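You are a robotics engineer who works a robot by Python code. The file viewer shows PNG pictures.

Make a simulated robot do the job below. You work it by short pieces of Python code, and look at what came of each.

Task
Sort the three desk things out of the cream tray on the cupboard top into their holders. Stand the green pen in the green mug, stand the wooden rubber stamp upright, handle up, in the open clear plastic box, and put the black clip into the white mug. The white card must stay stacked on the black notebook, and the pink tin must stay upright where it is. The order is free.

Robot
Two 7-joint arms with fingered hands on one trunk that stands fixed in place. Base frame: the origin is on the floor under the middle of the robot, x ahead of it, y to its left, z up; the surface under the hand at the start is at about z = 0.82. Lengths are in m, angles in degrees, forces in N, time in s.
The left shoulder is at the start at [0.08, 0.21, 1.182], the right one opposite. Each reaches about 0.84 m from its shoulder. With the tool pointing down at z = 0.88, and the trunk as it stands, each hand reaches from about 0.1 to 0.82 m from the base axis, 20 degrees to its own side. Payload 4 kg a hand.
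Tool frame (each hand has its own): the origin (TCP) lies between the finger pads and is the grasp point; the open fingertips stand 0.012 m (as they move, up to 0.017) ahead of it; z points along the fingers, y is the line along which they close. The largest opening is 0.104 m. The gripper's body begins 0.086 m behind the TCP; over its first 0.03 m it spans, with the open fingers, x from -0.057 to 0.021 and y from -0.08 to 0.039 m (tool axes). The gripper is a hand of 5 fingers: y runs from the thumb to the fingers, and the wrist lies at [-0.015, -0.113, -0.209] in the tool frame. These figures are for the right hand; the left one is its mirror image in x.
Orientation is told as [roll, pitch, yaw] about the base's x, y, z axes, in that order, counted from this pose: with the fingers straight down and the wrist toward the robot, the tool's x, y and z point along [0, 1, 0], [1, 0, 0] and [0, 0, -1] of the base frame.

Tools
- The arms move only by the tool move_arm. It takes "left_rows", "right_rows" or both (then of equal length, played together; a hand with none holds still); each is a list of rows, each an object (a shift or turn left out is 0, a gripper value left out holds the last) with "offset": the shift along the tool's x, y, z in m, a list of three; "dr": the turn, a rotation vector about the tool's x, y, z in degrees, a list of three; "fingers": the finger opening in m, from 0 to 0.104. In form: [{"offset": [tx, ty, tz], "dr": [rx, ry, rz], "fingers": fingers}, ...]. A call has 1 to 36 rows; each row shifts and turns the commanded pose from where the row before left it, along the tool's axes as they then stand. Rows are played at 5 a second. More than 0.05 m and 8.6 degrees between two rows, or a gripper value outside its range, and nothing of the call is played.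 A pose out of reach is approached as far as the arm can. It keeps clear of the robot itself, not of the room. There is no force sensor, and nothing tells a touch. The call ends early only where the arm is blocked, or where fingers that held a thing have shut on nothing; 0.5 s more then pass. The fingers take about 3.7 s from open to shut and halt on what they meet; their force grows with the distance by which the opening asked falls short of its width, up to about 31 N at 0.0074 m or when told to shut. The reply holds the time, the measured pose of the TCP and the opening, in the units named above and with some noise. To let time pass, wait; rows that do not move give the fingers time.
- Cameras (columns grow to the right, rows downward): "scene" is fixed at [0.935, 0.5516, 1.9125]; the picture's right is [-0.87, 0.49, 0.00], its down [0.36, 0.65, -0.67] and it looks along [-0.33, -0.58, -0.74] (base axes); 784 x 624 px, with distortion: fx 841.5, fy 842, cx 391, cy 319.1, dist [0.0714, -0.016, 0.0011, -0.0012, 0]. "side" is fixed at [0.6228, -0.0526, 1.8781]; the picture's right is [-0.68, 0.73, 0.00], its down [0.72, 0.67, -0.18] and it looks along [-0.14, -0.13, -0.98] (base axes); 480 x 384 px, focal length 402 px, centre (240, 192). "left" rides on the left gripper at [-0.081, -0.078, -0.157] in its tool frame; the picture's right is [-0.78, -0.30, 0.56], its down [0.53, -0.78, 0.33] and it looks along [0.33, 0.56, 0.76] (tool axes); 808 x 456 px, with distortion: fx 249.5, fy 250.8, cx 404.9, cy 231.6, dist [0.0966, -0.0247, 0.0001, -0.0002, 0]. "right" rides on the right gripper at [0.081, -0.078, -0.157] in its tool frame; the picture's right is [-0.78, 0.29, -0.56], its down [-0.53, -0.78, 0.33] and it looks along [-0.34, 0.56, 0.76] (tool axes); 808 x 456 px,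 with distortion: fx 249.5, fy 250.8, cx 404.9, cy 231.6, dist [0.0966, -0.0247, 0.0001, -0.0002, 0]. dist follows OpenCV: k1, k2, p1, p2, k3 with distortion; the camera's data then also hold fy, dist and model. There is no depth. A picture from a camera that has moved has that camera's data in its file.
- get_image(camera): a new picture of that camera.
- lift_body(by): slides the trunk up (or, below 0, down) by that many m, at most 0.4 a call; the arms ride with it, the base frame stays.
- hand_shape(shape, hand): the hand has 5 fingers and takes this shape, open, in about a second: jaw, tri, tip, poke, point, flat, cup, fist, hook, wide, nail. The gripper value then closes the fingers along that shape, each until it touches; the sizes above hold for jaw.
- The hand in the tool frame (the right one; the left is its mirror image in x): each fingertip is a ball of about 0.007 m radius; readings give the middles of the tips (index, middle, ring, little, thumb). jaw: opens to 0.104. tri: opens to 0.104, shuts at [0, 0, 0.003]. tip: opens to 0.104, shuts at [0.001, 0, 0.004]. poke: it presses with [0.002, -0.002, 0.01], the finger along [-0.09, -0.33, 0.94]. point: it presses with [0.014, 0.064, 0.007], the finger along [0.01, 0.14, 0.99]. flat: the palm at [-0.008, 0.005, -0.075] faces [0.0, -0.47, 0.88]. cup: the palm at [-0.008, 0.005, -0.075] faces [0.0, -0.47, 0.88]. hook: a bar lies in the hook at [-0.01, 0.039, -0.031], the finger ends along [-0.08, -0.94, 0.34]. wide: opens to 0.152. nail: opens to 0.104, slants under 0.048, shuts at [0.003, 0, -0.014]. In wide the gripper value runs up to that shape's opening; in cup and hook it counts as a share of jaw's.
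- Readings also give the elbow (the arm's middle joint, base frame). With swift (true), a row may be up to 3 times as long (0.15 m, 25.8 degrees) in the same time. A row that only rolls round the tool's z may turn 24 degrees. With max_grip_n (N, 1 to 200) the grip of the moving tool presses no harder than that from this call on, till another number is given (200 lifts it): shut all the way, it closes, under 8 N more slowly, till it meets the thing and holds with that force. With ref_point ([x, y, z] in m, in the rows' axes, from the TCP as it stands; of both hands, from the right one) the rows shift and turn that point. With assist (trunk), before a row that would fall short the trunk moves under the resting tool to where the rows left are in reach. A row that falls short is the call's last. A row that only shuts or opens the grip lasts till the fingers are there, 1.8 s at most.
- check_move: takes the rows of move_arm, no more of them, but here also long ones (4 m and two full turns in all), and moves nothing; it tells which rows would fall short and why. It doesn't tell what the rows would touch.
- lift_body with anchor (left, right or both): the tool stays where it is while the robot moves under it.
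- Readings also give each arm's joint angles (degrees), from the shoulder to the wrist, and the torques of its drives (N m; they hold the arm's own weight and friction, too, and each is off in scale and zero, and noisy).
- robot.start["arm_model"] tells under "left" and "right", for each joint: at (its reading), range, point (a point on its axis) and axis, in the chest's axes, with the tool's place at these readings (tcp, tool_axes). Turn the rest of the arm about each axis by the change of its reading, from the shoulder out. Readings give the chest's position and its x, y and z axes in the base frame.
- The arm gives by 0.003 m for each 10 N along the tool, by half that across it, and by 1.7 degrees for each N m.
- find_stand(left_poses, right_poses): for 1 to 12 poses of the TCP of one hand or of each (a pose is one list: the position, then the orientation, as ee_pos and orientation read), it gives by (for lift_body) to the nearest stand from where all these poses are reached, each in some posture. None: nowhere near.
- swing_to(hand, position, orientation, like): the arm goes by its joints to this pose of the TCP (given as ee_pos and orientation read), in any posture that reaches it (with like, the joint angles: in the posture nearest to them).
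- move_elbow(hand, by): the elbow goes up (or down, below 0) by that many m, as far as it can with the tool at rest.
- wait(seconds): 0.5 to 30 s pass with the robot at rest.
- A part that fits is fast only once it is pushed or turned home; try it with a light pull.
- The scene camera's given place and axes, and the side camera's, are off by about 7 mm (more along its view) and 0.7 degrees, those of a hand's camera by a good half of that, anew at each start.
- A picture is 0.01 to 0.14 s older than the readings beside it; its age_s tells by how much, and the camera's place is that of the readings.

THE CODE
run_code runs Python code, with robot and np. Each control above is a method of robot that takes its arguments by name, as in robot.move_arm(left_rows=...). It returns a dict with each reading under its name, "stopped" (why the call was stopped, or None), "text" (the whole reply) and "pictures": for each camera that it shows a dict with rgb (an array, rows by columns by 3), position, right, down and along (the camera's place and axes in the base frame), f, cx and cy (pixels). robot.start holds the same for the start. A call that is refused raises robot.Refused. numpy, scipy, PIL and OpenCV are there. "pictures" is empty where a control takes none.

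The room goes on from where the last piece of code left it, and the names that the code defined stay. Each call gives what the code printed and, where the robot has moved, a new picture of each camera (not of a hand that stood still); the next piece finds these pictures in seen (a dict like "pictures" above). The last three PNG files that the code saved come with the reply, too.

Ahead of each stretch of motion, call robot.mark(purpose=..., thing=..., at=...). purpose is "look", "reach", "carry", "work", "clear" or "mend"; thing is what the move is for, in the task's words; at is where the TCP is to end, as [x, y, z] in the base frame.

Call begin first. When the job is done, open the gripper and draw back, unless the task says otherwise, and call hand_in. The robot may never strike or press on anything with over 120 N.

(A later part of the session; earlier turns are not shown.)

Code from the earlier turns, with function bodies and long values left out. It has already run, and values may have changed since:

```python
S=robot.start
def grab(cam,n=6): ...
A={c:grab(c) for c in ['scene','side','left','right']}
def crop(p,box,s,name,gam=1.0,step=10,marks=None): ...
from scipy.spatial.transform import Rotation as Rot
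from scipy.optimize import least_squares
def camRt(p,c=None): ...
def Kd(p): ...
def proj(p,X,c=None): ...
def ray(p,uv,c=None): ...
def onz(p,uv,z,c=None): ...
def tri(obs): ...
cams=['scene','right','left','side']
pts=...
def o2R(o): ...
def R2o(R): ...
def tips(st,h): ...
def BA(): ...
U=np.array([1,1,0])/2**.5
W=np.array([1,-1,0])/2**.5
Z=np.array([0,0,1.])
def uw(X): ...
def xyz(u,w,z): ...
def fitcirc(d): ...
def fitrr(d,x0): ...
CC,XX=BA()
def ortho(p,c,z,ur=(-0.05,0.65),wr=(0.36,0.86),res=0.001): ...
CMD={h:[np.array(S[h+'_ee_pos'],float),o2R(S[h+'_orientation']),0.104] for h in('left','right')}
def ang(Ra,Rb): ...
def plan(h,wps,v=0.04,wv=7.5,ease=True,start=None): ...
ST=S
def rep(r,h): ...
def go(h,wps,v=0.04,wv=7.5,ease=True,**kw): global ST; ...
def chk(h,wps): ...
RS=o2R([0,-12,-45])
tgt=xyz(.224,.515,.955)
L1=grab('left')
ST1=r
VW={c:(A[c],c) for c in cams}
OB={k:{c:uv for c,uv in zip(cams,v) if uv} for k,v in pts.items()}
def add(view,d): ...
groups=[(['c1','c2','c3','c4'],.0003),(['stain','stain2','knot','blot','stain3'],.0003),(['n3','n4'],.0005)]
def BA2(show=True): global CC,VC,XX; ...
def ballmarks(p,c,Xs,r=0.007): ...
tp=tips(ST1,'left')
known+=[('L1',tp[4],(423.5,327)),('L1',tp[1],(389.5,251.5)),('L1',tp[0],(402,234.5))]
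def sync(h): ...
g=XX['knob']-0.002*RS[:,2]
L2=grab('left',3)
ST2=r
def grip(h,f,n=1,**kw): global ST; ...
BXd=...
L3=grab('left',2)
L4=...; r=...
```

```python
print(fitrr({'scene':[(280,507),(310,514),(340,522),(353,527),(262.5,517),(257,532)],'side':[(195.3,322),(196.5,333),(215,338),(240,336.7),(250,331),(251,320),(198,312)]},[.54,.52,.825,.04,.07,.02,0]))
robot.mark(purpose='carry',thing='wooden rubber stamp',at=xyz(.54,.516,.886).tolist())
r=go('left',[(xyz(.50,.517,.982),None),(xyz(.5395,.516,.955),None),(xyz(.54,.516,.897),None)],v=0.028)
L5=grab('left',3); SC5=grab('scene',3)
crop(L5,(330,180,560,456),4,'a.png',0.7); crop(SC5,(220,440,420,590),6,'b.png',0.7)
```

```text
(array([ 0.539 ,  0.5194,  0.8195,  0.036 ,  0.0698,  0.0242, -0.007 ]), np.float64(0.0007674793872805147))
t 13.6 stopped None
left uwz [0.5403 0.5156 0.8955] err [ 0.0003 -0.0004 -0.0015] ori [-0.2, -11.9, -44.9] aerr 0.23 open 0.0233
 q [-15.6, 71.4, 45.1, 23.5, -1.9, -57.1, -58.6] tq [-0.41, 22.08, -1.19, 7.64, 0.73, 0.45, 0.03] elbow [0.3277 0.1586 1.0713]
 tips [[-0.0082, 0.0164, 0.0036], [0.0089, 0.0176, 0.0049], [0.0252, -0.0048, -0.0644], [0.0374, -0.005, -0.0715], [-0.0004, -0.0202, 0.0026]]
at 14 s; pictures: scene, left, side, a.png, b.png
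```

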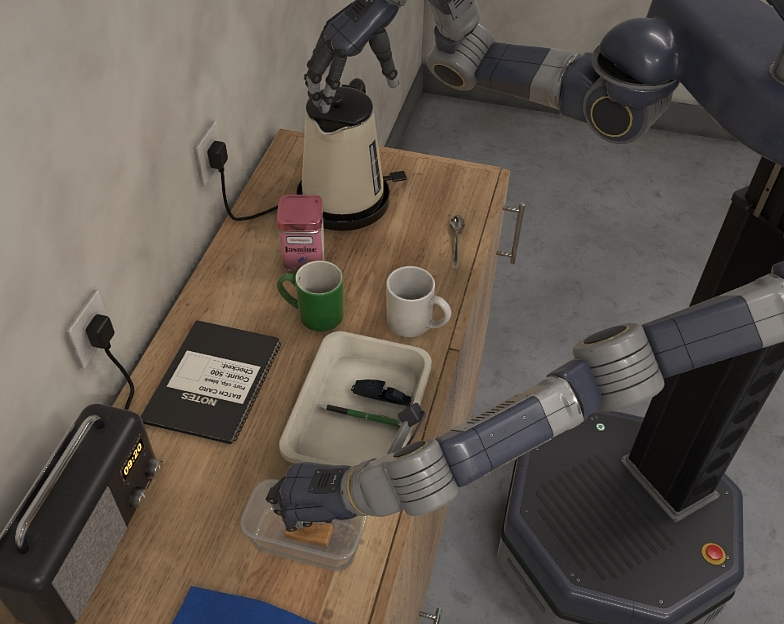

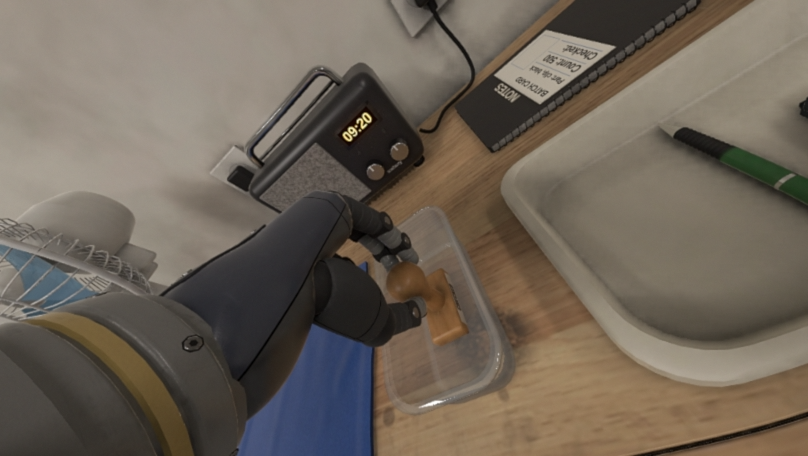

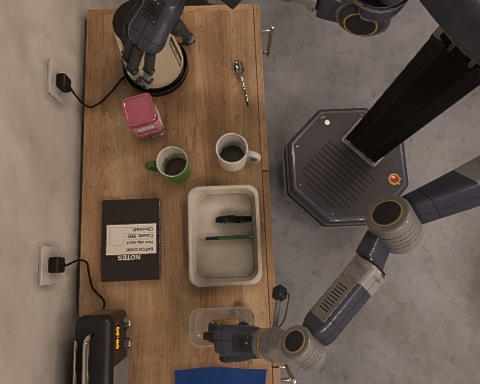

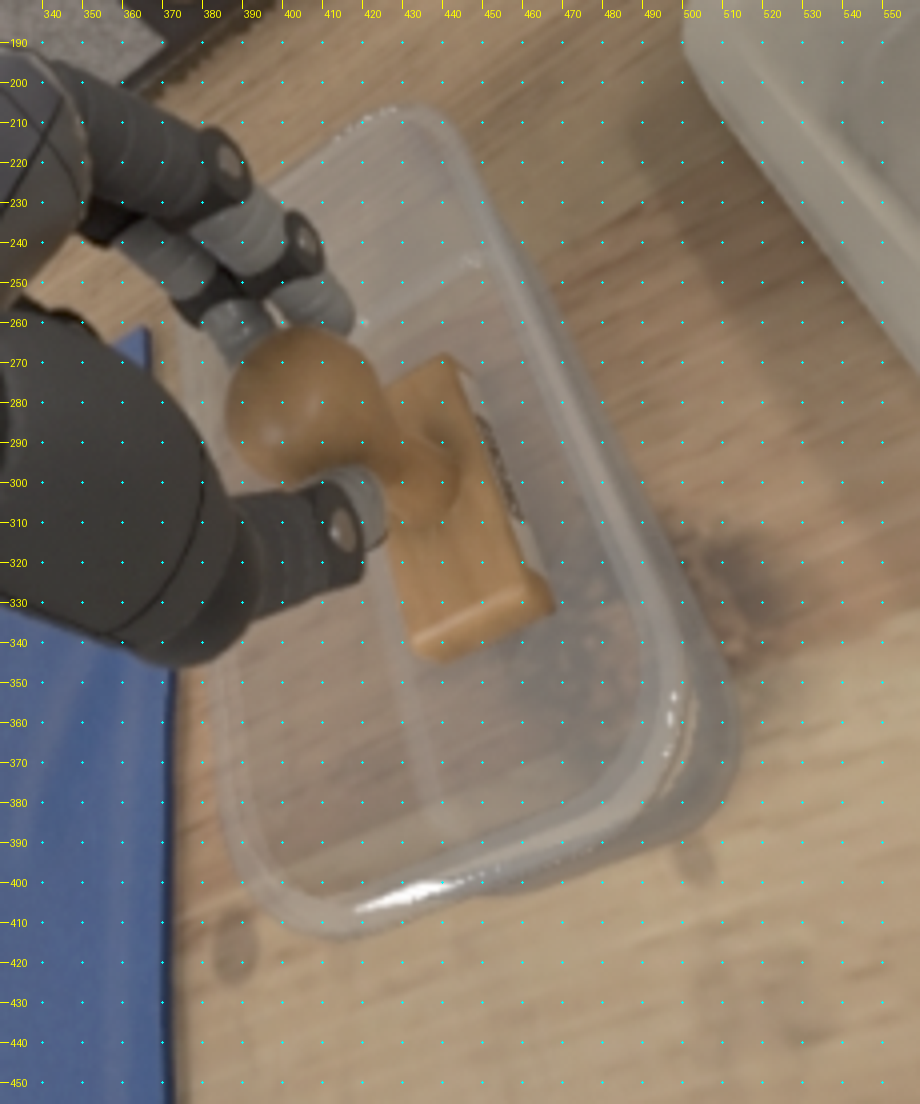

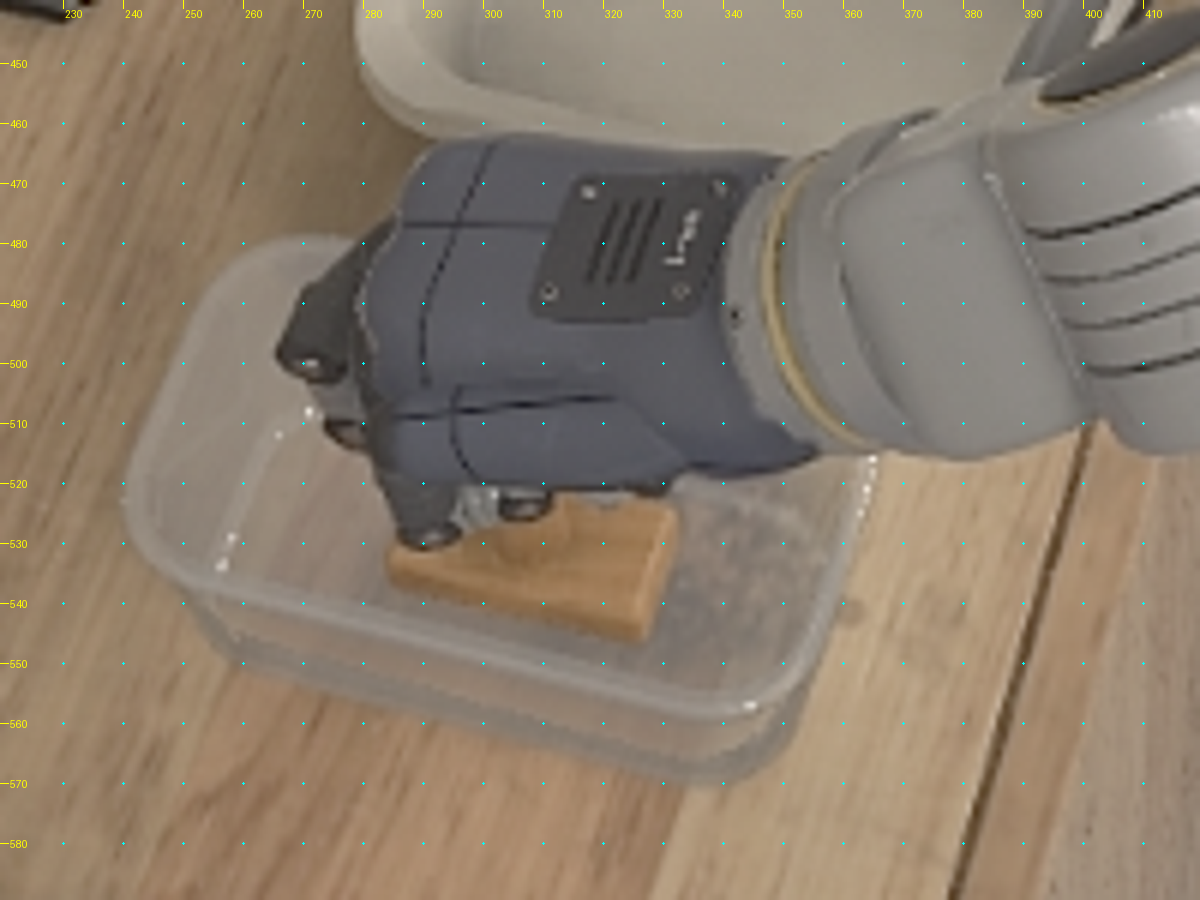

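```python
r=go('left',[(xyz(.54,.516,.885),None)],v=0.006)
L6=grab('left',3)
crop(L6,(330,180,560,456),4,'a.png',0.7)
crop(L5,(440,0,808,230),4,'b.png',0.7,marks=proj(L5,np.array([XX[k] for k in ['c1','c2','c3','c4','p1','p2','p3','n4']]),CC['left']))
crop(L4,(420,310,560,456),8,'c.png',0.6,marks=proj(L4,np.array([XX[k] for k in ['p2','p3','p4']]),CC['left']))
```

```text
t 15.0 stopped None
left uwz [0.5392 0.5163 0.8855] err [-0.0008  0.0003  0.0005] ori [-0.2, -11.9, -44.9] aerr 0.23 open 0.0234
 q [-15.3, 70.8, 45.3, 22.2, -1.4, -55.5, -59.4] tq [-0.34, 20.6, -1.24, 6.93, 0.67, 0.47, 0.04] elbow [0.3338 0.1568 1.0694]
 tips [[-0.0082, 0.0164, 0.0036], [0.0089, 0.0176, 0.0049], [0.0252, -0.0048, -0.0644], [0.0374, -0.005, -0.0715], [-0.0004, -0.0202, 0.0026]]
at 15 s; pictures: scene, left, side, a.png, b.png, c.png
```

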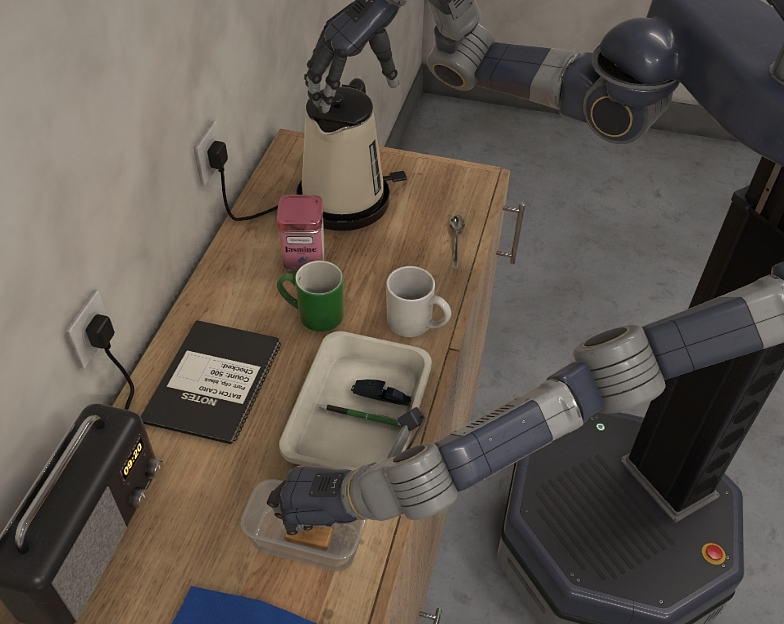

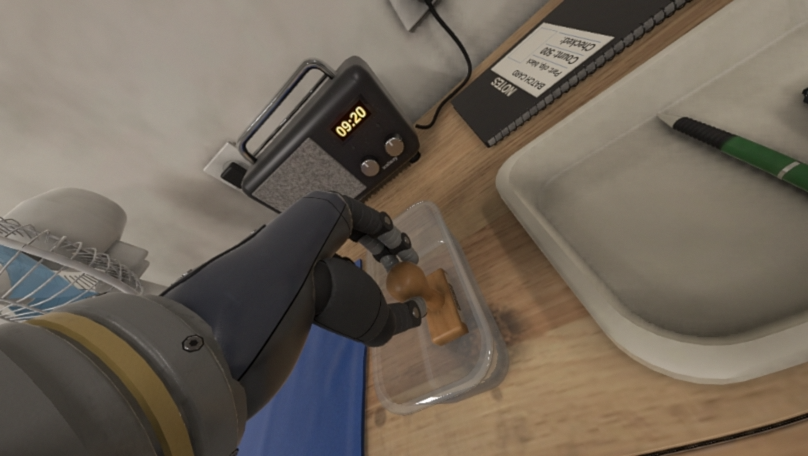

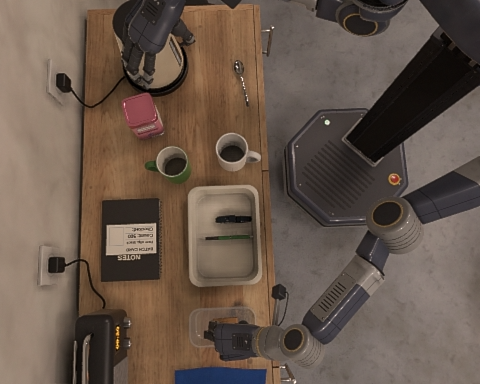

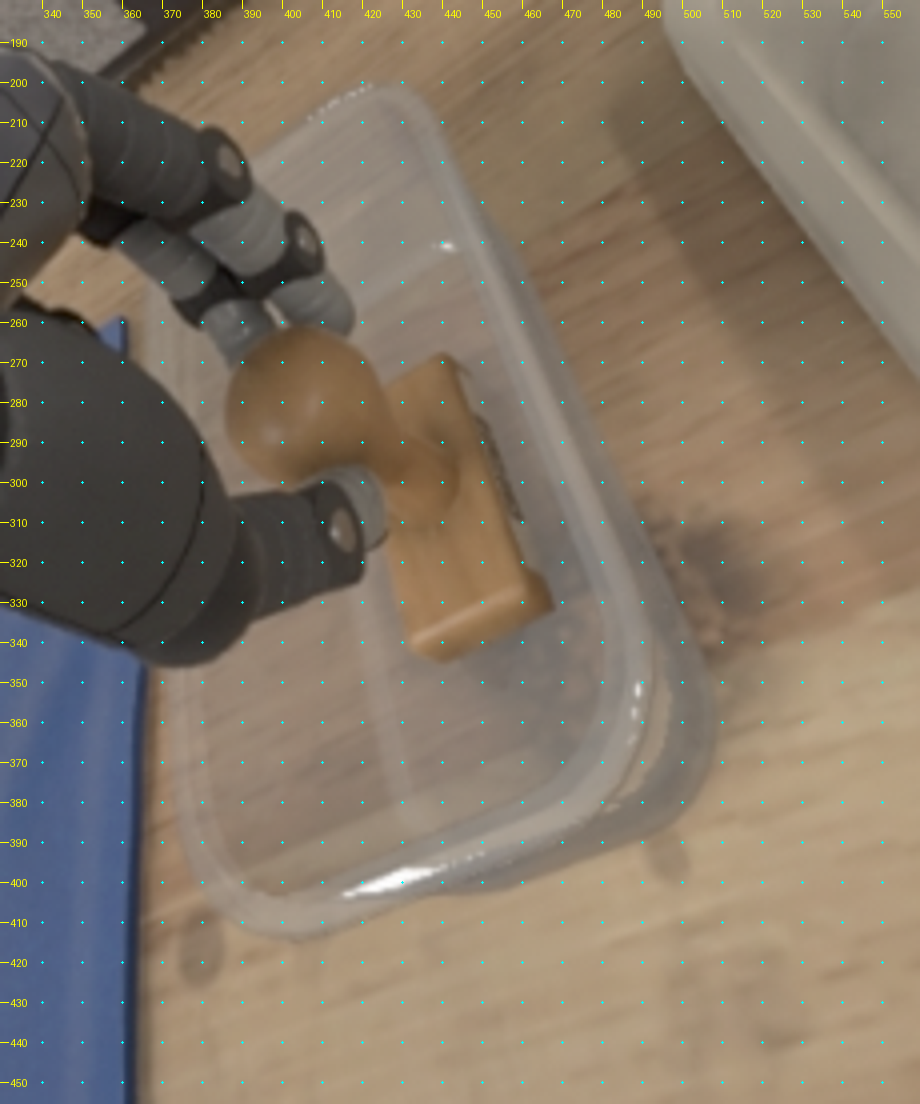

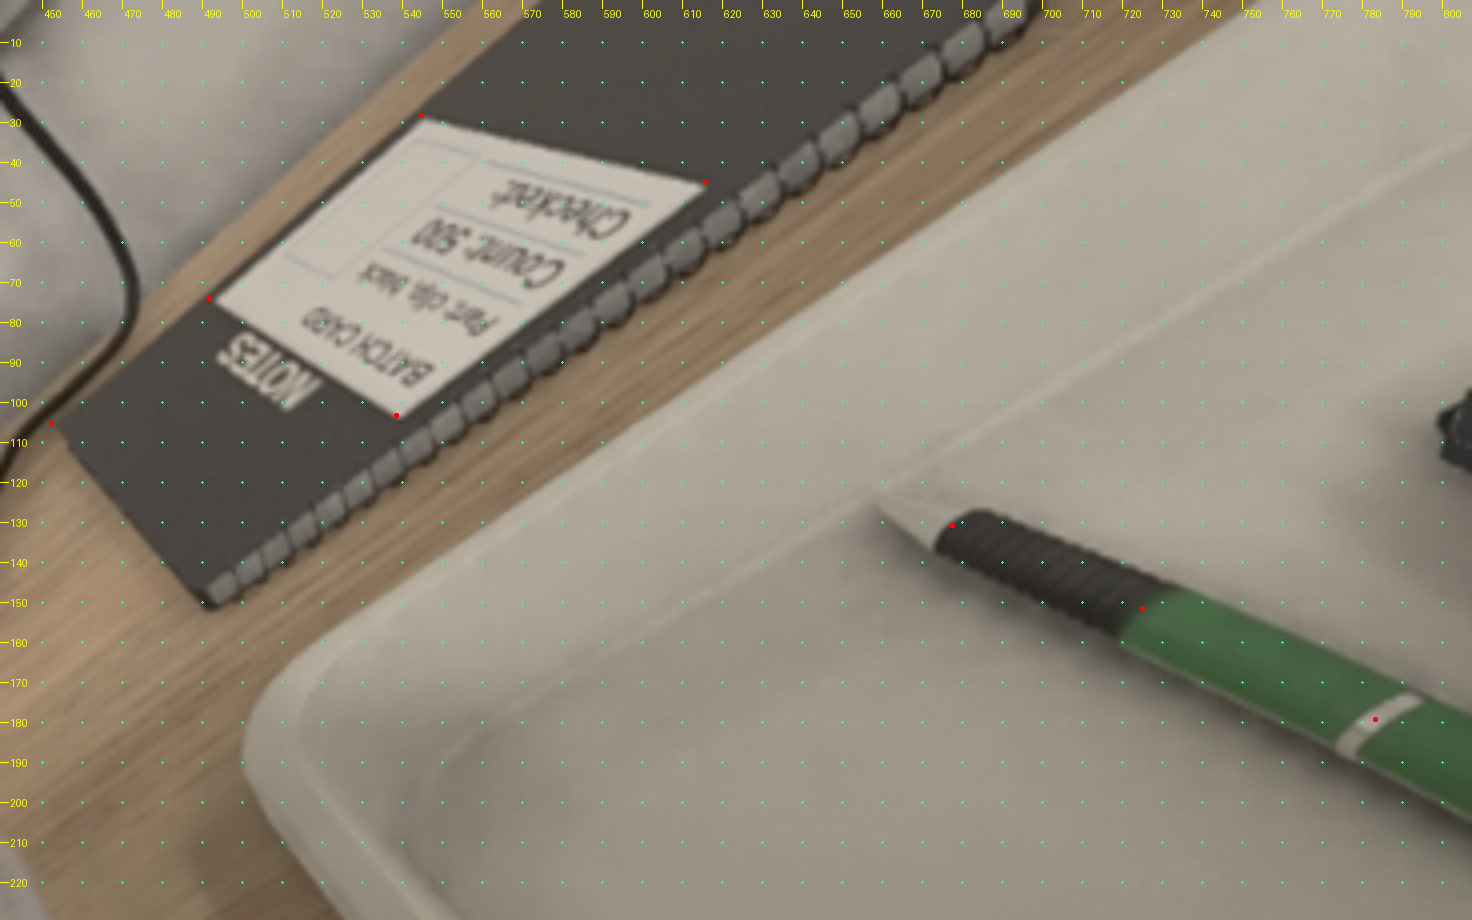

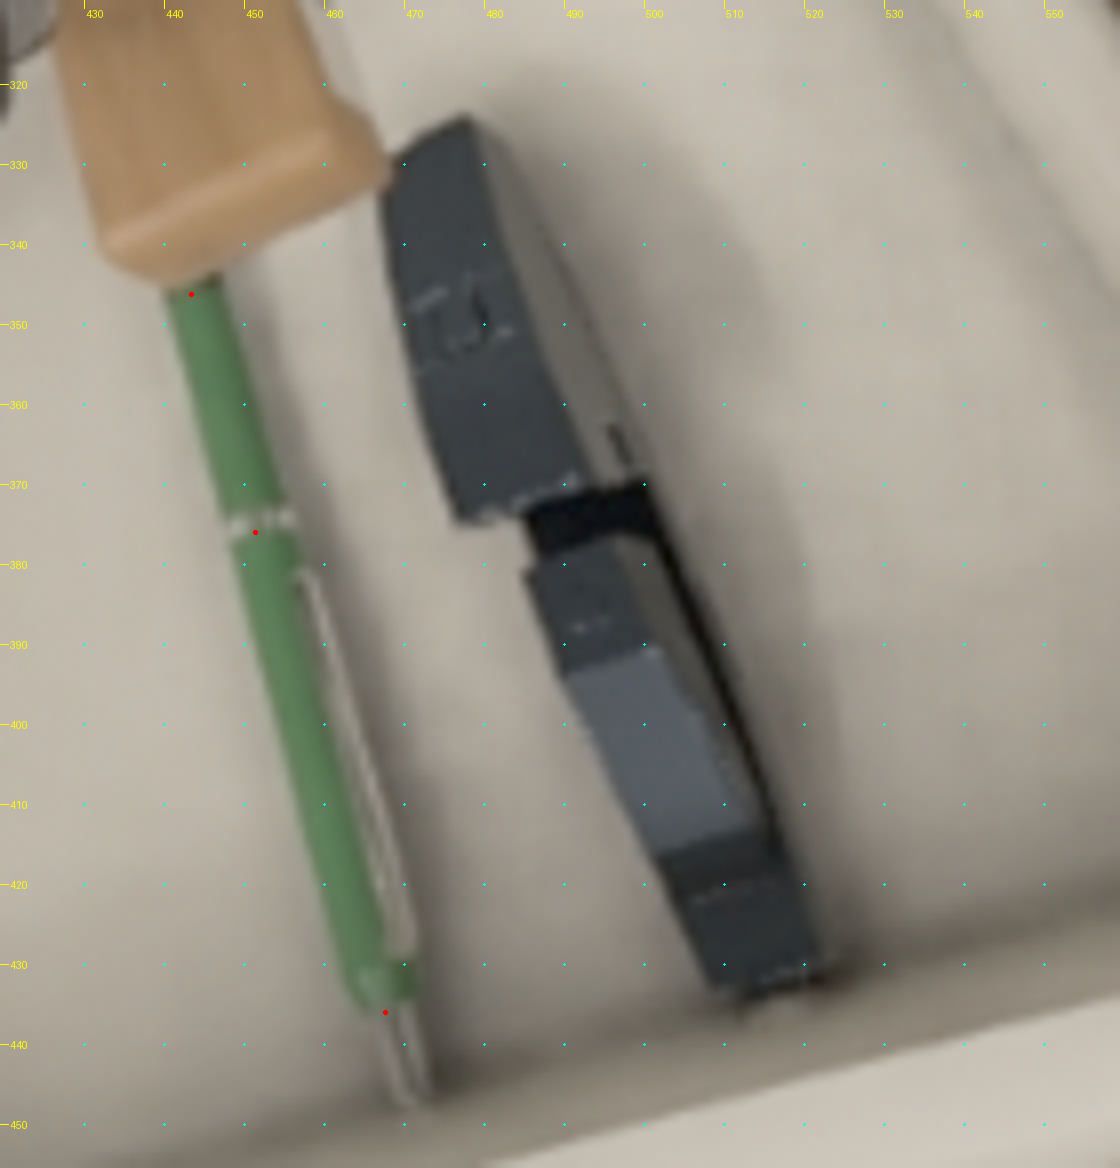

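```python
park=xyz(.60,.42,1.05); RP=o2R([0,-8,-55])
print(chk('left',[(xyz(.54,.51,.94),None),(park,RP)])['text'])
robot.mark(purpose='clear',thing='wooden rubber stamp',at=park.tolist())
r=grip('left',0.052)
r=go('left',[(xyz(.541,.510,.935),None),(park,RP)],v=0.03)
L7=grab('left'); SC7=grab('scene'); SD7=grab('side')
crop(SC7,(220,440,420,590),6,'a.png',0.7)
```

```text
every row is in reach
left fingertips at the last pose, as now bent (base frame): [[0.723, 0.109, 1.047], [0.739, 0.118, 1.047], [0.733, 0.154, 1.112], [0.742, 0.162, 1.118], [0.71, 0.144, 1.042]]
t 16.7 stopped None
left uwz [0.5403 0.5165 0.8841] err [ 0.0003  0.0005 -0.0009] ori [-0.2, -11.9, -44.9] aerr 0.23 open 0.0515
 q [-15.1, 70.9, 45.2, 21.9, -1.4, -55.4, -59.5] tq [-0.41, 21.2, -1.11, 7.38, 0.74, 0.46, 0.03] elbow [0.3355 0.1558 1.069 ]
 tips [[-0.0092, 0.0333, 0.0035], [0.0087, 0.0331, 0.0042], [0.0252, -0.0075, -0.056], [0.0369, -0.0085, -0.0633], [-0.0003, -0.0342, 0.0029]]
t 19.0 stopped None
left uwz [0.5996 0.419  1.0466] err [-0.0004 -0.001  -0.0034] ori [-0.3, -7.9, -55.1] aerr 0.34 open 0.0515
 q [-4.9, 85.9, 42.7, 27.3, -3.2, -87.1, -64.2] tq [0.04, 21.94, -1.22, 5.83, 0.83, 0.4, 0.03] elbow [0.3852 0.1428 1.1457]
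 tips [[-0.0092, 0.0333, 0.0035], [0.0087, 0.0331, 0.0042], [0.0244, -0.0068, -0.0554], [0.036, -0.0086, -0.0608], [-0.0003, -0.0342, 0.0029]]
at 19 s; pictures: scene, left, side, a.png
```

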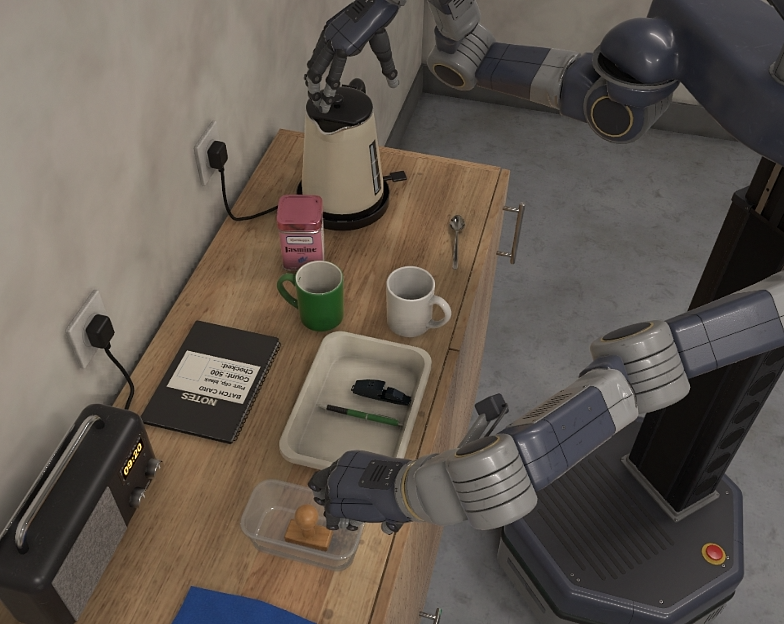

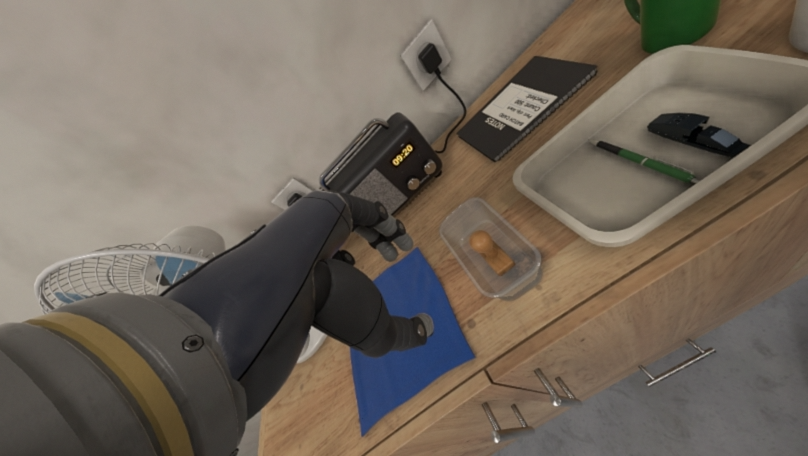

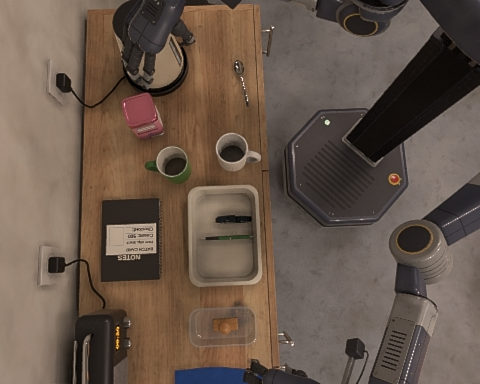

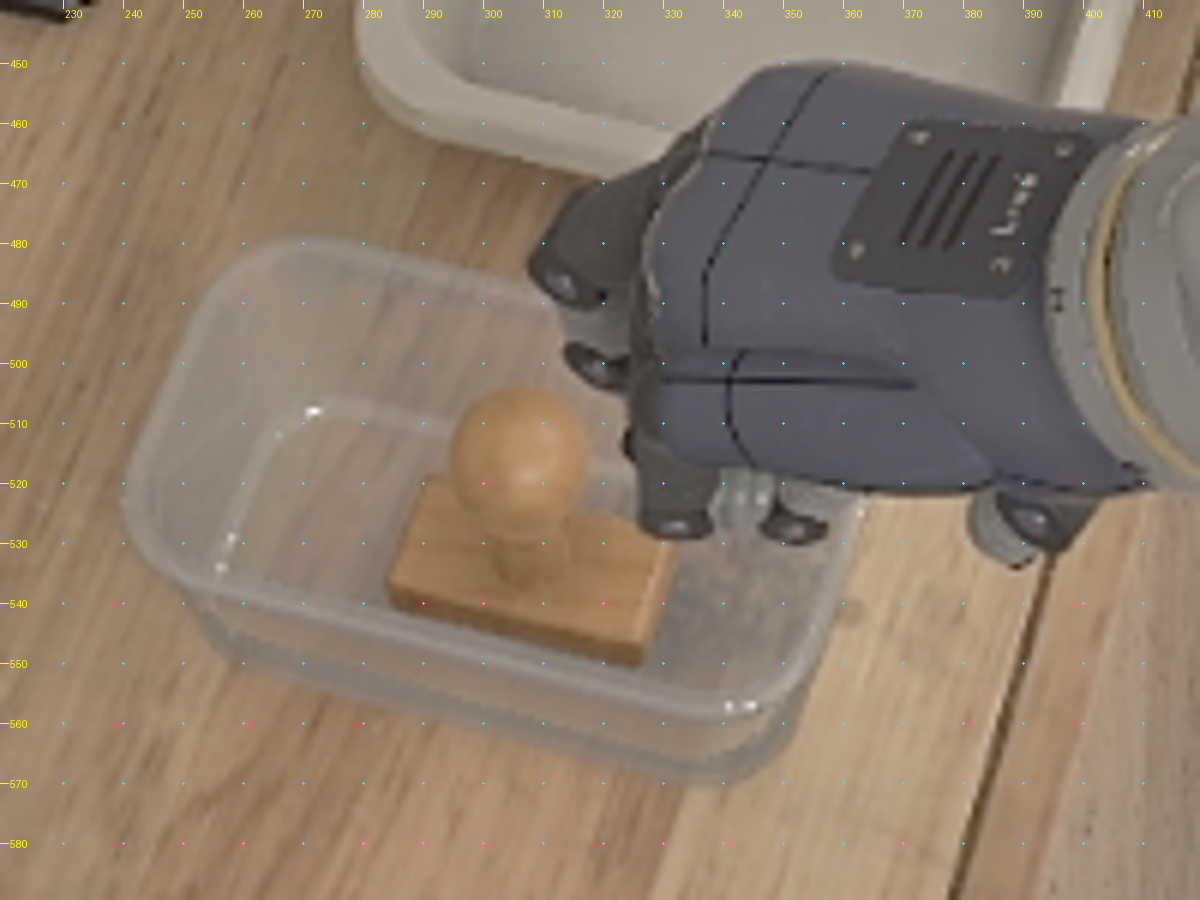

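```python
VW['L4']=(L4,'left');VW['L5']=(L5,'left');VW['L2']=(L2,'left')
add('L5',{'c1':(539.6,103.8),'c2':(616.7,45.8),'c3':(545.3,28.6),'c4':(492.6,74.3),'p1':(678,131.3),'p2':(725.5,152.3),'p3':(783.3,180),'stain2':(503,394),'stain3':(388.5,416)})
add('L4',{'c2':(437.9,233.7),'c4':(391.6,210.5),'p3':(452,374.7),'p4':(467.5,435),'k1':(476.3,375.3),'k2':(493,370.3),'k3':(478,323.8),'k4':(467.5,330),'k5':(508,433),'k6':(522.5,429.5),'k7':(501,416.7),'k8':(490,394),'k9':(502,390.3)})
add('L1',{'k1':(426,379.5),'k2':(440.5,374),'k3':(435.5,329),'k5':(451,436),'k6':(465.5,431),'k7':(445.3,420),'k8':(436,397.5),'k9':(446.8,393.7)})
add('left',{'k1':(655.3,234.3),'k2':(678,235),'k3':(682.3,203),'k4':(663.3,202.5)})
add('scene',{'k1':(381.8,389.5),'k2':(385,381),'k3':(356,380),'k8':(392.5,395),'k9':(393.5,389)})
add('right',{'k1':(172,185),'k4':(210.5,188.5)})
add('L2',{'knob':(406.2,279.7),'p3':(366.5,375.3)})
tp=tips(ST2,'left'); known+=[('L2',tp[4],(420.8,320)),('L2',tp[1],(389.5,254.8)),('L2',tp[0],(404.6,244.2))]
BA2()
Gd={'scene':[(296,276),(319,260.8),(341.7,276),(319,293.7),(302,288),(336,287.5)],'side':[(156,161),(171.5,146),(187,160),(171.3,176)],'right':[(283,240),(304,220.7),(330,243),(307,262.5)],'L1':[(442.3,185),(456,160.5),(490,143.5),(507.3,158),(496,183.5),(460,200.5)]}
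Wd={'scene':[(387,283),(410,266.3),(433.5,283),(411,300)],'side':[(216,147.5),(231,132.8),(246.7,147.5),(231,162.3)],'right':[(153.3,292),(200,256),(233.7,281),(188,315.3)],'L1':[(530,268),(610,214.3),(699,276),(620,332)]}
def fitcirc(d,z0=.91):
    def res(x): return [np.linalg.norm(uw(onz(VW[c][0],uv,x[2],VC[c]))[:2]-x[:2])-x[3] for c in d for uv in d[c]]
    c0=np.mean([uw(onz(A['side'],uv,z0,CC['side'])) for uv in d['side']],0)
    s=least_squares(res,np.r_[c0,.04]); return s.x,np.abs(s.fun).max()
GM=fitcirc(Gd);WM=fitcirc(Wd);print('green',GM,'white',WM)
print('white floor',fitcirc({'side':[(232,145),(223,149),(241,149.5)],'right':[(169,299),(201,273.3),(227,290),(178,282)],'L1':[(613,272),(585,279),(660,288),(677,306),(566,305)]},.84))
print('tray',fitrr({'scene':[(380,342.3),(400,347),(420,355.5),(420,376),(410,406.5),(400,440),(390,465.5),(360,468),(320,458),(292,449),(332,337.7)],'side':[(230,188),(251.7,190.7),(255.3,220),(257,260),(255.5,276.5),(230,281.3),(210,282),(195,278.5),(192.5,240),(194,192.5)],'right':[(110,150),(120,200),(133,232),(180,234.5),(230,226.5)],'left':[(788.5,170),(783,230),(770,279),(700,278),(600,261.5)]},[.33,.5,.87,.12,.08,.02,0]))
zp=XX['p3'][2]
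print('tip',uw(onz(L5,(657,124),zp,VC['L5'])),'button',uw(onz(L4,(471,447.5),zp,VC['L4'])))
for v,a,b in [('left',(615.2,215),(623.6,215)),('L4',(443.8,360),(451.2,360))]:
    for uv in(a,b):
        t,d=ray(VW[v][0],uv,VC[v]); n=np.cross(d,W);n/=np.linalg.norm(n); print(v,(XX['p3']-t)@n)
crop(L7,(570,80,790,210),7,'a.png',0.6,marks=proj(L7,np.array(list(XX.values())),CC['left']))
```

```text
cost 74.6161083444315 sd p3 [0.0008 0.0005 0.0009]
scene [ 0.0028 -0.0003  0.0091] [-0.4583  0.6964 -0.1169]
right [ 0.0015 -0.002   0.0052] [-0.2353  0.0713  0.1484]
left [ 0.0027 -0.0016 -0.006 ] [ 0.3144 -0.5613 -0.2613]
side [-0.0006 -0.0017  0.0028] [-0.2289  0.346  -0.0934]
c1 [0.3587 0.6851 0.8318] {'scene': (0.3, 0.1), 'right': (0.3, 1.0), 'left': (-0.0, 0.2), 'side': (-0.1, -0.1), 'L1': (-0.2, 0.1), 'L5': (-0.3, -0.1)}
c2 [0.2814 0.6859 0.8316] {'scene': (0.1, 0.2), 'right': (0.2, -0.3), 'left': (0.2, 0.1), 'side': (0.1, 0.3), 'L5': (-0.1, -0.2), 'L4': (0.1, 0.1)}
c3 [0.2821 0.815  0.8317] {'scene': (-0.4, 0.1), 'right': (-0.9, -0.4), 'left': (0.4, -0.2), 'side': (0.3, 0.3), 'L1': (0.0, -0.1), 'L5': (0.1, 0.0)}
c4 [0.3597 0.8148 0.8318] {'scene': (-0.3, 0.1), 'right': (-0.6, 0.5), 'left': (0.1, -0.1), 'side': (0.1, -0.3), 'L5': (-0.1, 0.1), 'L4': (-0.1, 0.1)}
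p1 [0.3262 0.5594 0.8283] {'scene': (0.1, -0.2), 'right': (0.1, -0.0), 'left': (-0.1, -0.0), 'side': (-0.0, -0.1), 'L5': (0.0, 0.1)}
p2 [0.3261 0.5267 0.8283] {'scene': (-0.1, -0.1), 'right': (0.1, -0.2), 'left': (-0.0, 0.2), 'side': (-0.1, -0.1), 'L5': (0.0, 0.0)}
p3 [0.326  0.4952 0.8275] {'scene': (-0.0, -0.2), 'right': (0.4, -0.0), 'left': (0.1, 0.2), 'side': (-0.3, -0.1), 'L1': (0.4, -0.4), 'L5': (0.0, 0.1), 'L4': (-0.3, 0.2), 'L2': (-0.3, 0.3)}
p4 [0.326  0.4445 0.8284] {'scene': (-0.3, -0.1), 'right': (-0.1, -0.1), 'left': (-0.2, -0.2), 'side': (-0.2, -0.2), 'L1': (0.1, 0.2), 'L4': (0.1, -0.1)}
knob [0.2262 0.5232 0.8845] {'scene': (0.4, 0.4), 'right': (0.0, 0.0), 'left': (-0.1, -0.1), 'side': (0.1, -0.3), 'L1': (0.1, 0.1), 'L2': (-0.1, -0.3)}
stain [0.2922 0.4153 0.8195] {'scene': (0.3, -0.5), 'left': (-0.3, 0.2), 'side': (-1.1, 0.1)}
knot [0.0219 0.6405 0.8196] {'right': (0.4, 0.1), 'side': (0.0, 0.2), 'L1': (0.1, 0.2)}
n3 [0.2163 0.8279 0.8301] {'scene': (0.3, -0.1), 'right': (0.4, 0.4), 'left': (-0.5, -0.0), 'side': (0.1, -0.1), 'L1': (0.1, -0.5)}
n4 [0.4256 0.8266 0.83  ] {'right': (-0.1, -0.2), 'left': (0.1, 0.0), 'side': (-0.1, -0.0)}
stain2 [0.5242 0.4431 0.8195] {'scene': (-0.3, -0.2), 'left': (-0.7, 0.2), 'L5': (0.1, -0.0)}
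spoonend [-0.0343  0.4341  0.82  ] {'scene': (-0.2, 0.0), 'side': (0.2, -0.1)}
blot [0.5152 0.4944 0.8196] {'scene': (0.0, -0.0), 'side': (-0.0, 0.1)}
stain3 [0.6314 0.456  0.8196] {'left': (0.5, 0.1), 'side': (0.6, 0.5), 'L5': (0.0, -0.1)}
speck [0.1396 0.666  0.8999] {'L1': (0.1, -0.1), 'scene': (-0.2, -0.0), 'right': (-0.2, -0.2)}
k1 [0.2889 0.4804 0.85  ] {'L4': (0.4, -0.0), 'L1': (-0.2, -0.1), 'left': (0.3, -2.2), 'scene': (0.1, 1.1), 'right': (-0.7, -0.0)}
k2 [0.2706 0.4794 0.8515] {'L4': (0.3, -0.5), 'L1': (-0.3, -0.0), 'left': (-0.2, 0.1), 'scene': (0.7, 0.1)}
k3 [0.2713 0.5282 0.8375] {'L4': (0.9, 0.1), 'L1': (-0.9, -0.3), 'left': (-0.0, 0.0), 'scene': (-0.0, 0.2)}
k4 [0.2873 0.5278 0.836 ] {'L4': (-0.1, 0.2), 'left': (0.1, 0.2), 'right': (0.3, -0.2)}
k5 [0.2867 0.4378 0.8288] {'L4': (0.0, 0.3), 'L1': (-0.0, -0.3)}
k6 [0.2758 0.4387 0.8193] {'L4': (-0.0, -0.4), 'L1': (0.0, 0.4)}
k7 [0.2853 0.4485 0.8353] {'L4': (0.0, 0.2), 'L1': (-0.0, -0.2)}
k8 [0.286  0.4652 0.8414] {'L4': (-0.4, 0.2), 'L1': (0.5, 0.2), 'scene': (-0.8, -0.4)}
k9 [0.2739 0.4652 0.8405] {'L4': (-0.5, -0.1), 'L1': (0.4, 0.0), 'scene': (0.2, -0.1)}
green (array([0.14  , 0.6304, 0.9142, 0.0377]), np.float64(0.0015923063286376327)) white (array([0.1116, 0.4822, 0.9142, 0.0381]), np.float64(0.000542785390556251))
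white floor (array([0.1114, 0.4821, 0.8282, 0.0332]), np.float64(0.0011466948038387145))
tray (array([ 0.3198,  0.5088,  0.8599,  0.1168,  0.0804,  0.0264, -0.0025]), np.float64(0.0031538266186753663))
tip [0.3269 0.5761 0.8275] button [0.3265 0.4357 0.8275]
left 0.004590099852408852
left -0.004095466108987593
L4 0.004444564394100041
L4 -0.003949785380899534
at 19 s; pictures: a.png
```

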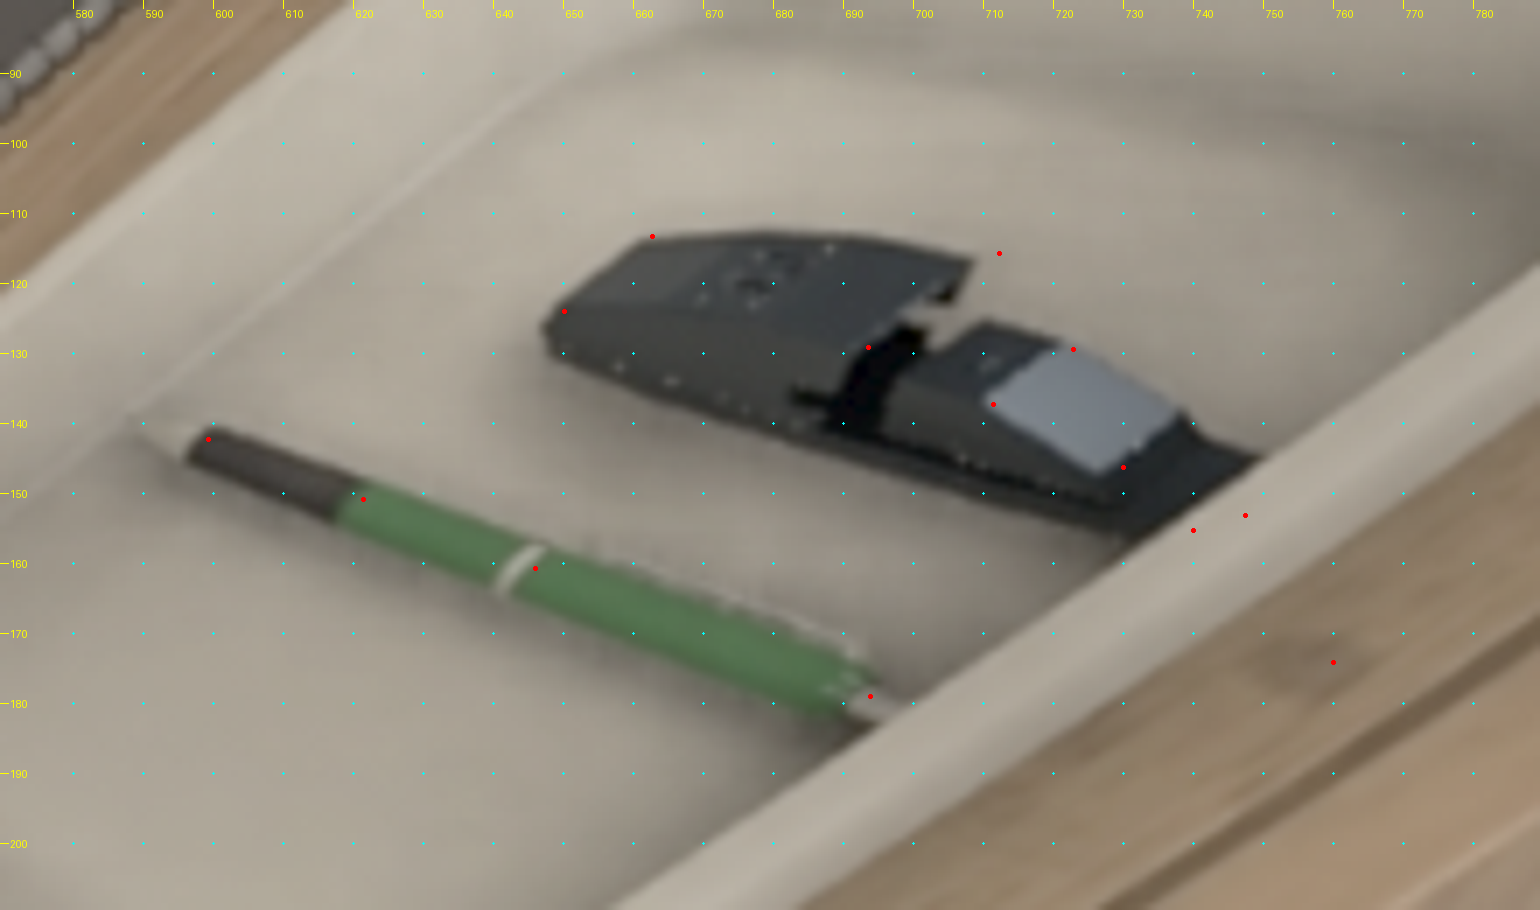

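```python
AM=S['arm_model']
def fk(h,q,st=None,dz=0):
    st=st or ST; m=AM[h]; Rc=np.array(st['chest axes']).T; pc=np.array(st['chest position'])+[0,0,dz]
    R=Rc.copy(); t=pc.copy(); Pj=[];Aj=[]
    for i in range(7):
        p=np.array(m['point'][i]);a=np.array(m['axis'][i]); Pj.append(R@p+t);Aj.append(R@a)
        Ri=Rot.from_rotvec(a*np.radians(q[i]-m['at'][i])).as_matrix()
        t=t+R@(p-Ri@p); R=R@Ri
    return R@np.array(m['tcp'])+t,R@np.array(m['tool_axes']).T,np.array(Pj),np.array(Aj)
def follow(h,q,path,dz=0):
    q=np.array(q,float);out=[];rg=np.array(AM[h]['range'])
    for p,R in path:
        for it in range(12):
            x,Rx,Pj,Aj=fk(h,q,dz=dz)
            e=np.r_[p-x,Rot.from_matrix(R@Rx.T).as_rotvec()]
            J=np.vstack([np.cross(Aj,x-Pj).T,Aj.T])
            q=np.clip(q+np.degrees(J.T@np.linalg.solve(J@J.T+1e-5*np.eye(6),e))*0.6,rg[:,0],rg[:,1])
        out.append((q.copy(),Pj,np.linalg.norm(e[:3])))
    return out
st0=[np.array(S['left_ee_pos']),o2R(S['left_orientation']),.104]
_,_,pa=plan('left',[(xyz(.27,.47,1.04),o2R([0,-9,-36]),0.075),(tgt,RS,0.056)],start=st0)
o=follow('left',S['left_joint angles'],pa); print(o[-1][0],ST1['left_joint angles'],uw(o[-1][1][3]),uw(ST1['left_elbow']))
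RD=o2R([0,0,45])
def RB(tilt,yaw=0):  # tilt>0: fingers point toward the wall
    return Rot.from_rotvec(Z*np.radians(yaw)).as_matrix()@Rot.from_rotvec(-U*np.radians(tilt)).as_matrix()@RD
print(uw(RB(50).T))
for dz in(0,0.1):
  for yaw in(0,25,45):
    q=ST['right_joint angles']; s=list(CMD['right'])
    print('dz',dz,'yaw',yaw)
    for wp in [(xyz(.28,.505,.838),RB(-15)),(xyz(.28,.505,.93),RB(-15)),(xyz(.112,.482,1.0),RB(55,yaw)),(xyz(.112,.482,.915),RB(55,yaw)),(xyz(.112,.482,1.0),RB(55,yaw)),(xyz(.326,.515,.83),RB(0)),(xyz(.14,.63,1.0),RB(68,yaw/3)),(xyz(.14,.63,.925),RB(68,yaw/3))]:
        _,s,pa=plan('right',[wp],start=s); o=follow('right',q,pa,dz); q=o[-1][0]
        print('  ',q.round(0),'elbow',uw(o[-1][1][3]).round(2),'wrist',uw(o[-1][1][5]).round(2),'%.3f'%max(a[2] for a in o))
for nm,ob in {'kettle top':[(A['scene'],(337,97),CC['scene']),(A['right'],(447,416),CC['right'])],'tin top':[(A['scene'],(299.5,208.5),CC['scene']),(A['right'],(372.5,297),CC['right']),(A['side'],(139,108),CC['side'])]}.items(): print(nm,uw(tri(ob)))
```

```text
[-57.1318  50.4102  27.9715  73.9494  -9.5169 -71.6653 -17.3238] [-64.5, 54.5, 41.8, 74.9, -16.4, -70.8, -24.7] [0.1492 0.1219 0.9768] [0.1121 0.1266 0.9967]
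[[-0.     -0.6428 -0.766 ]
 [ 1.     -0.     -0.    ]
 [-0.      0.766  -0.6428]]
dz 0 yaw 0
   [ 38.  48. -54.  69.  69. -75. -30.] elbow [-0.08  0.42  0.97] wrist [0.17 0.57 1.04] 0.000
   [ 38.  56. -50.  75.  72. -84. -21.] elbow [-0.08  0.45  1.  ] wrist [0.17 0.57 1.13] 0.000
   [ 90.  39. -97. 143.   9. -76. -29.] elbow [-0.24  0.33  0.95] wrist [-0.    0.32  1.13] 0.000
   [ 107.   44. -128.  134.  -11.  -54.  -16.] elbow [-0.29  0.29  0.97] wrist [-0.    0.32  1.05] 0.003
   [ 89.  44. -98. 143.   9. -75. -25.] elbow [-0.25  0.34  0.97] wrist [-0.    0.32  1.13] 0.000
   [ 34.  51. -62.  70.  58. -63. -25.] elbow [-0.07  0.43  0.99] wrist [0.21 0.53 1.04] 0.000
   [ 82.  44. -85. 117.  10. -50. -39.] elbow [-0.23  0.36  0.97] wrist [0.03 0.44 1.09] 0.000
   [ 92.  34. -97. 110.  -0. -37. -40.] elbow [-0.23  0.31  0.94] wrist [0.03 0.44 1.02] 0.000
dz 0 yaw 25
   [ 38.  48. -54.  69.  69. -75. -30.] elbow [-0.08  0.42  0.97] wrist [0.17 0.57 1.04] 0.000
   [ 38.  56. -50.  75.  72. -84. -21.] elbow [-0.08  0.45  1.  ] wrist [0.17 0.57 1.13] 0.000
   [104.  22. -76. 136.  56. -78. -85.] elbow [-0.19  0.24  0.9 ] wrist [-0.06  0.38  1.13] 0.000
   [ 107.   64. -121.  129.   42.  -23.  -57.] elbow [-0.34  0.32  1.06] wrist [-0.05  0.38  1.05] 0.073
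   [ 104.   81. -103.  136.   53.  -27.  -43.] elbow [-0.36  0.34  1.14] wrist [-0.06  0.38  1.13] 0.017
   [ 39.  64. -84.  70.  74. -51. -18.] elbow [-0.08  0.47  1.05] wrist [0.21 0.53 1.04] 0.000
   [ 87.  68. -98. 116.  14. -34. -20.] elbow [-0.29  0.4   1.07] wrist [0.   0.46 1.09] 0.000
   [  91.   54. -106.  109.    1.  -26.  -22.] elbow [-0.28  0.36  1.01] wrist [0.   0.46 1.02] 0.000
dz 0 yaw 45
   [ 38.  48. -54.  69.  69. -75. -30.] elbow [-0.08  0.42  0.97] wrist [0.17 0.57 1.04] 0.000
   [ 38.  56. -50.  75.  72. -84. -21.] elbow [-0.08  0.45  1.  ] wrist [0.17 0.57 1.13] 0.000
   [  91.   26.  -56.  124.   80.  -89. -104.] elbow [-0.19  0.28  0.91] wrist [-0.08  0.45  1.13] 0.000
   [ 103.    4.  -63.  118.   67.  -96. -127.] elbow [-0.11  0.2   0.88] wrist [-0.08  0.45  1.05] 0.000
   [  92.   27.  -57.  124.   80.  -89. -104.] elbow [-0.2   0.28  0.91] wrist [-0.08  0.45  1.13] 0.000
   [ 31.  47. -53.  70.  53. -67. -27.] elbow [-0.06  0.41  0.97] wrist [0.21 0.53 1.04] 0.000
   [ 85.  33. -70. 114.  46. -48. -85.] elbow [-0.21  0.31  0.93] wrist [-0.02  0.48  1.09] 0.000
   [  97.   23.  -82.  107.   49.  -39. -101.] elbow [-0.2   0.26  0.9 ] wrist [-0.02  0.48  1.02] 0.000
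dz 0.1 yaw 0
   [ 36.  43. -57.  56.  71. -64. -43.] elbow [-0.08  0.4   1.05] wrist [0.17 0.57 1.04] 0.000
   [ 39.  48. -56.  68.  70. -74. -31.] elbow [-0.09  0.42  1.07] wrist [0.17 0.57 1.13] 0.000
   [ 107.   45. -131.  132.  -15.  -52.  -12.] elbow [-0.3   0.3   1.08] wrist [-0.    0.32  1.13] 0.006
   [ 107.   46. -143.  118.  -35.  -43.    9.] elbow [-0.3   0.3   1.09] wrist [-0.    0.32  1.05] 0.002
   [ 100.   52. -130.  132.  -17.  -54.   -2.] elbow [-0.3   0.33  1.11] wrist [-0.    0.32  1.13] 0.000
   [ 35.  52. -81.  58.  72. -43. -30.] elbow [-0.07  0.44  1.1 ] wrist [0.21 0.53 1.04] 0.000
   [  89.   46. -107.  107.  -15.  -35.  -14.] elbow [-0.26  0.35  1.08] wrist [0.03 0.44 1.09] 0.000
   [  96.   34. -111.   96.  -29.  -23.  -12.] elbow [-0.24  0.3   1.04] wrist [0.03 0.44 1.02] 0.000
dz 0.1 yaw 25
   [ 36.  43. -57.  56.  71. -64. -43.] elbow [-0.08  0.4   1.05] wrist [0.17 0.57 1.04] 0.000
   [ 39.  48. -56.  68.  70. -74. -31.] elbow [-0.09  0.42  1.07] wrist [0.17 0.57 1.13] 0.000
   [ 107.   63. -123.  127.   40.  -21.  -58.] elbow [-0.34  0.32  1.15] wrist [-0.05  0.38  1.13] 0.034
   [ 107.   58. -135.  114.   18.   -8.  -45.] elbow [-0.33  0.32  1.13] wrist [-0.05  0.38  1.05] 0.023
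   [ 106.   70. -125.  127.   22.  -16.  -34.] elbow [-0.35  0.33  1.19] wrist [-0.06  0.38  1.13] 0.022
   [ 35.  56. -89.  58.  78. -39. -29.] elbow [-0.07  0.45  1.11] wrist [0.21 0.53 1.04] 0.000
   [  92.   52. -109.  106.   -6.  -23.  -18.] elbow [-0.28  0.36  1.1 ] wrist [0.   0.46 1.09] 0.000
   [  97.   39. -112.   94.  -17.  -12.  -20.] elbow [-0.26  0.31  1.05] wrist [0.   0.46 1.02] 0.000
dz 0.1 yaw 45
   [ 36.  43. -57.  56.  71. -64. -43.] elbow [-0.08  0.4   1.05] wrist [0.17 0.57 1.04] 0.000
   [ 39.  48. -56.  68.  70. -74. -31.] elbow [-0.09  0.42  1.07] wrist [0.17 0.57 1.13] 0.000
   [ 107.    1.  -65.  116.   64.  -98. -131.] elbow [-0.1   0.19  0.98] wrist [-0.08  0.45  1.13] 0.007
   [ 107.  -12.  -55.  104.   53.  -99. -154.] elbow [-0.03  0.16  0.99] wrist [-0.08  0.45  1.05] 0.000
   [ 106.    1.  -64.  116.   64.  -98. -131.] elbow [-0.1   0.19  0.98] wrist [-0.08  0.45  1.13] 0.000
   [ 29.  42. -56.  58.  55. -53. -37.] elbow [-0.06  0.39  1.05] wrist [0.21 0.53 1.04] 0.000
   [ 101.   23.  -88.  104.   52.  -35. -106.] elbow [-0.2   0.25  1.  ] wrist [-0.02  0.48  1.09] 0.000
   [ 107.   23. -100.   92.   67.  -22. -123.] elbow [-0.21  0.25  1.01] wrist [-0.02  0.48  1.02] 0.000
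kettle top [-0.1497  0.6862  1.0602]
tin top [0.0088 0.7069 0.9333]
at 19 s; pictures: none, as the robot has not moved
```

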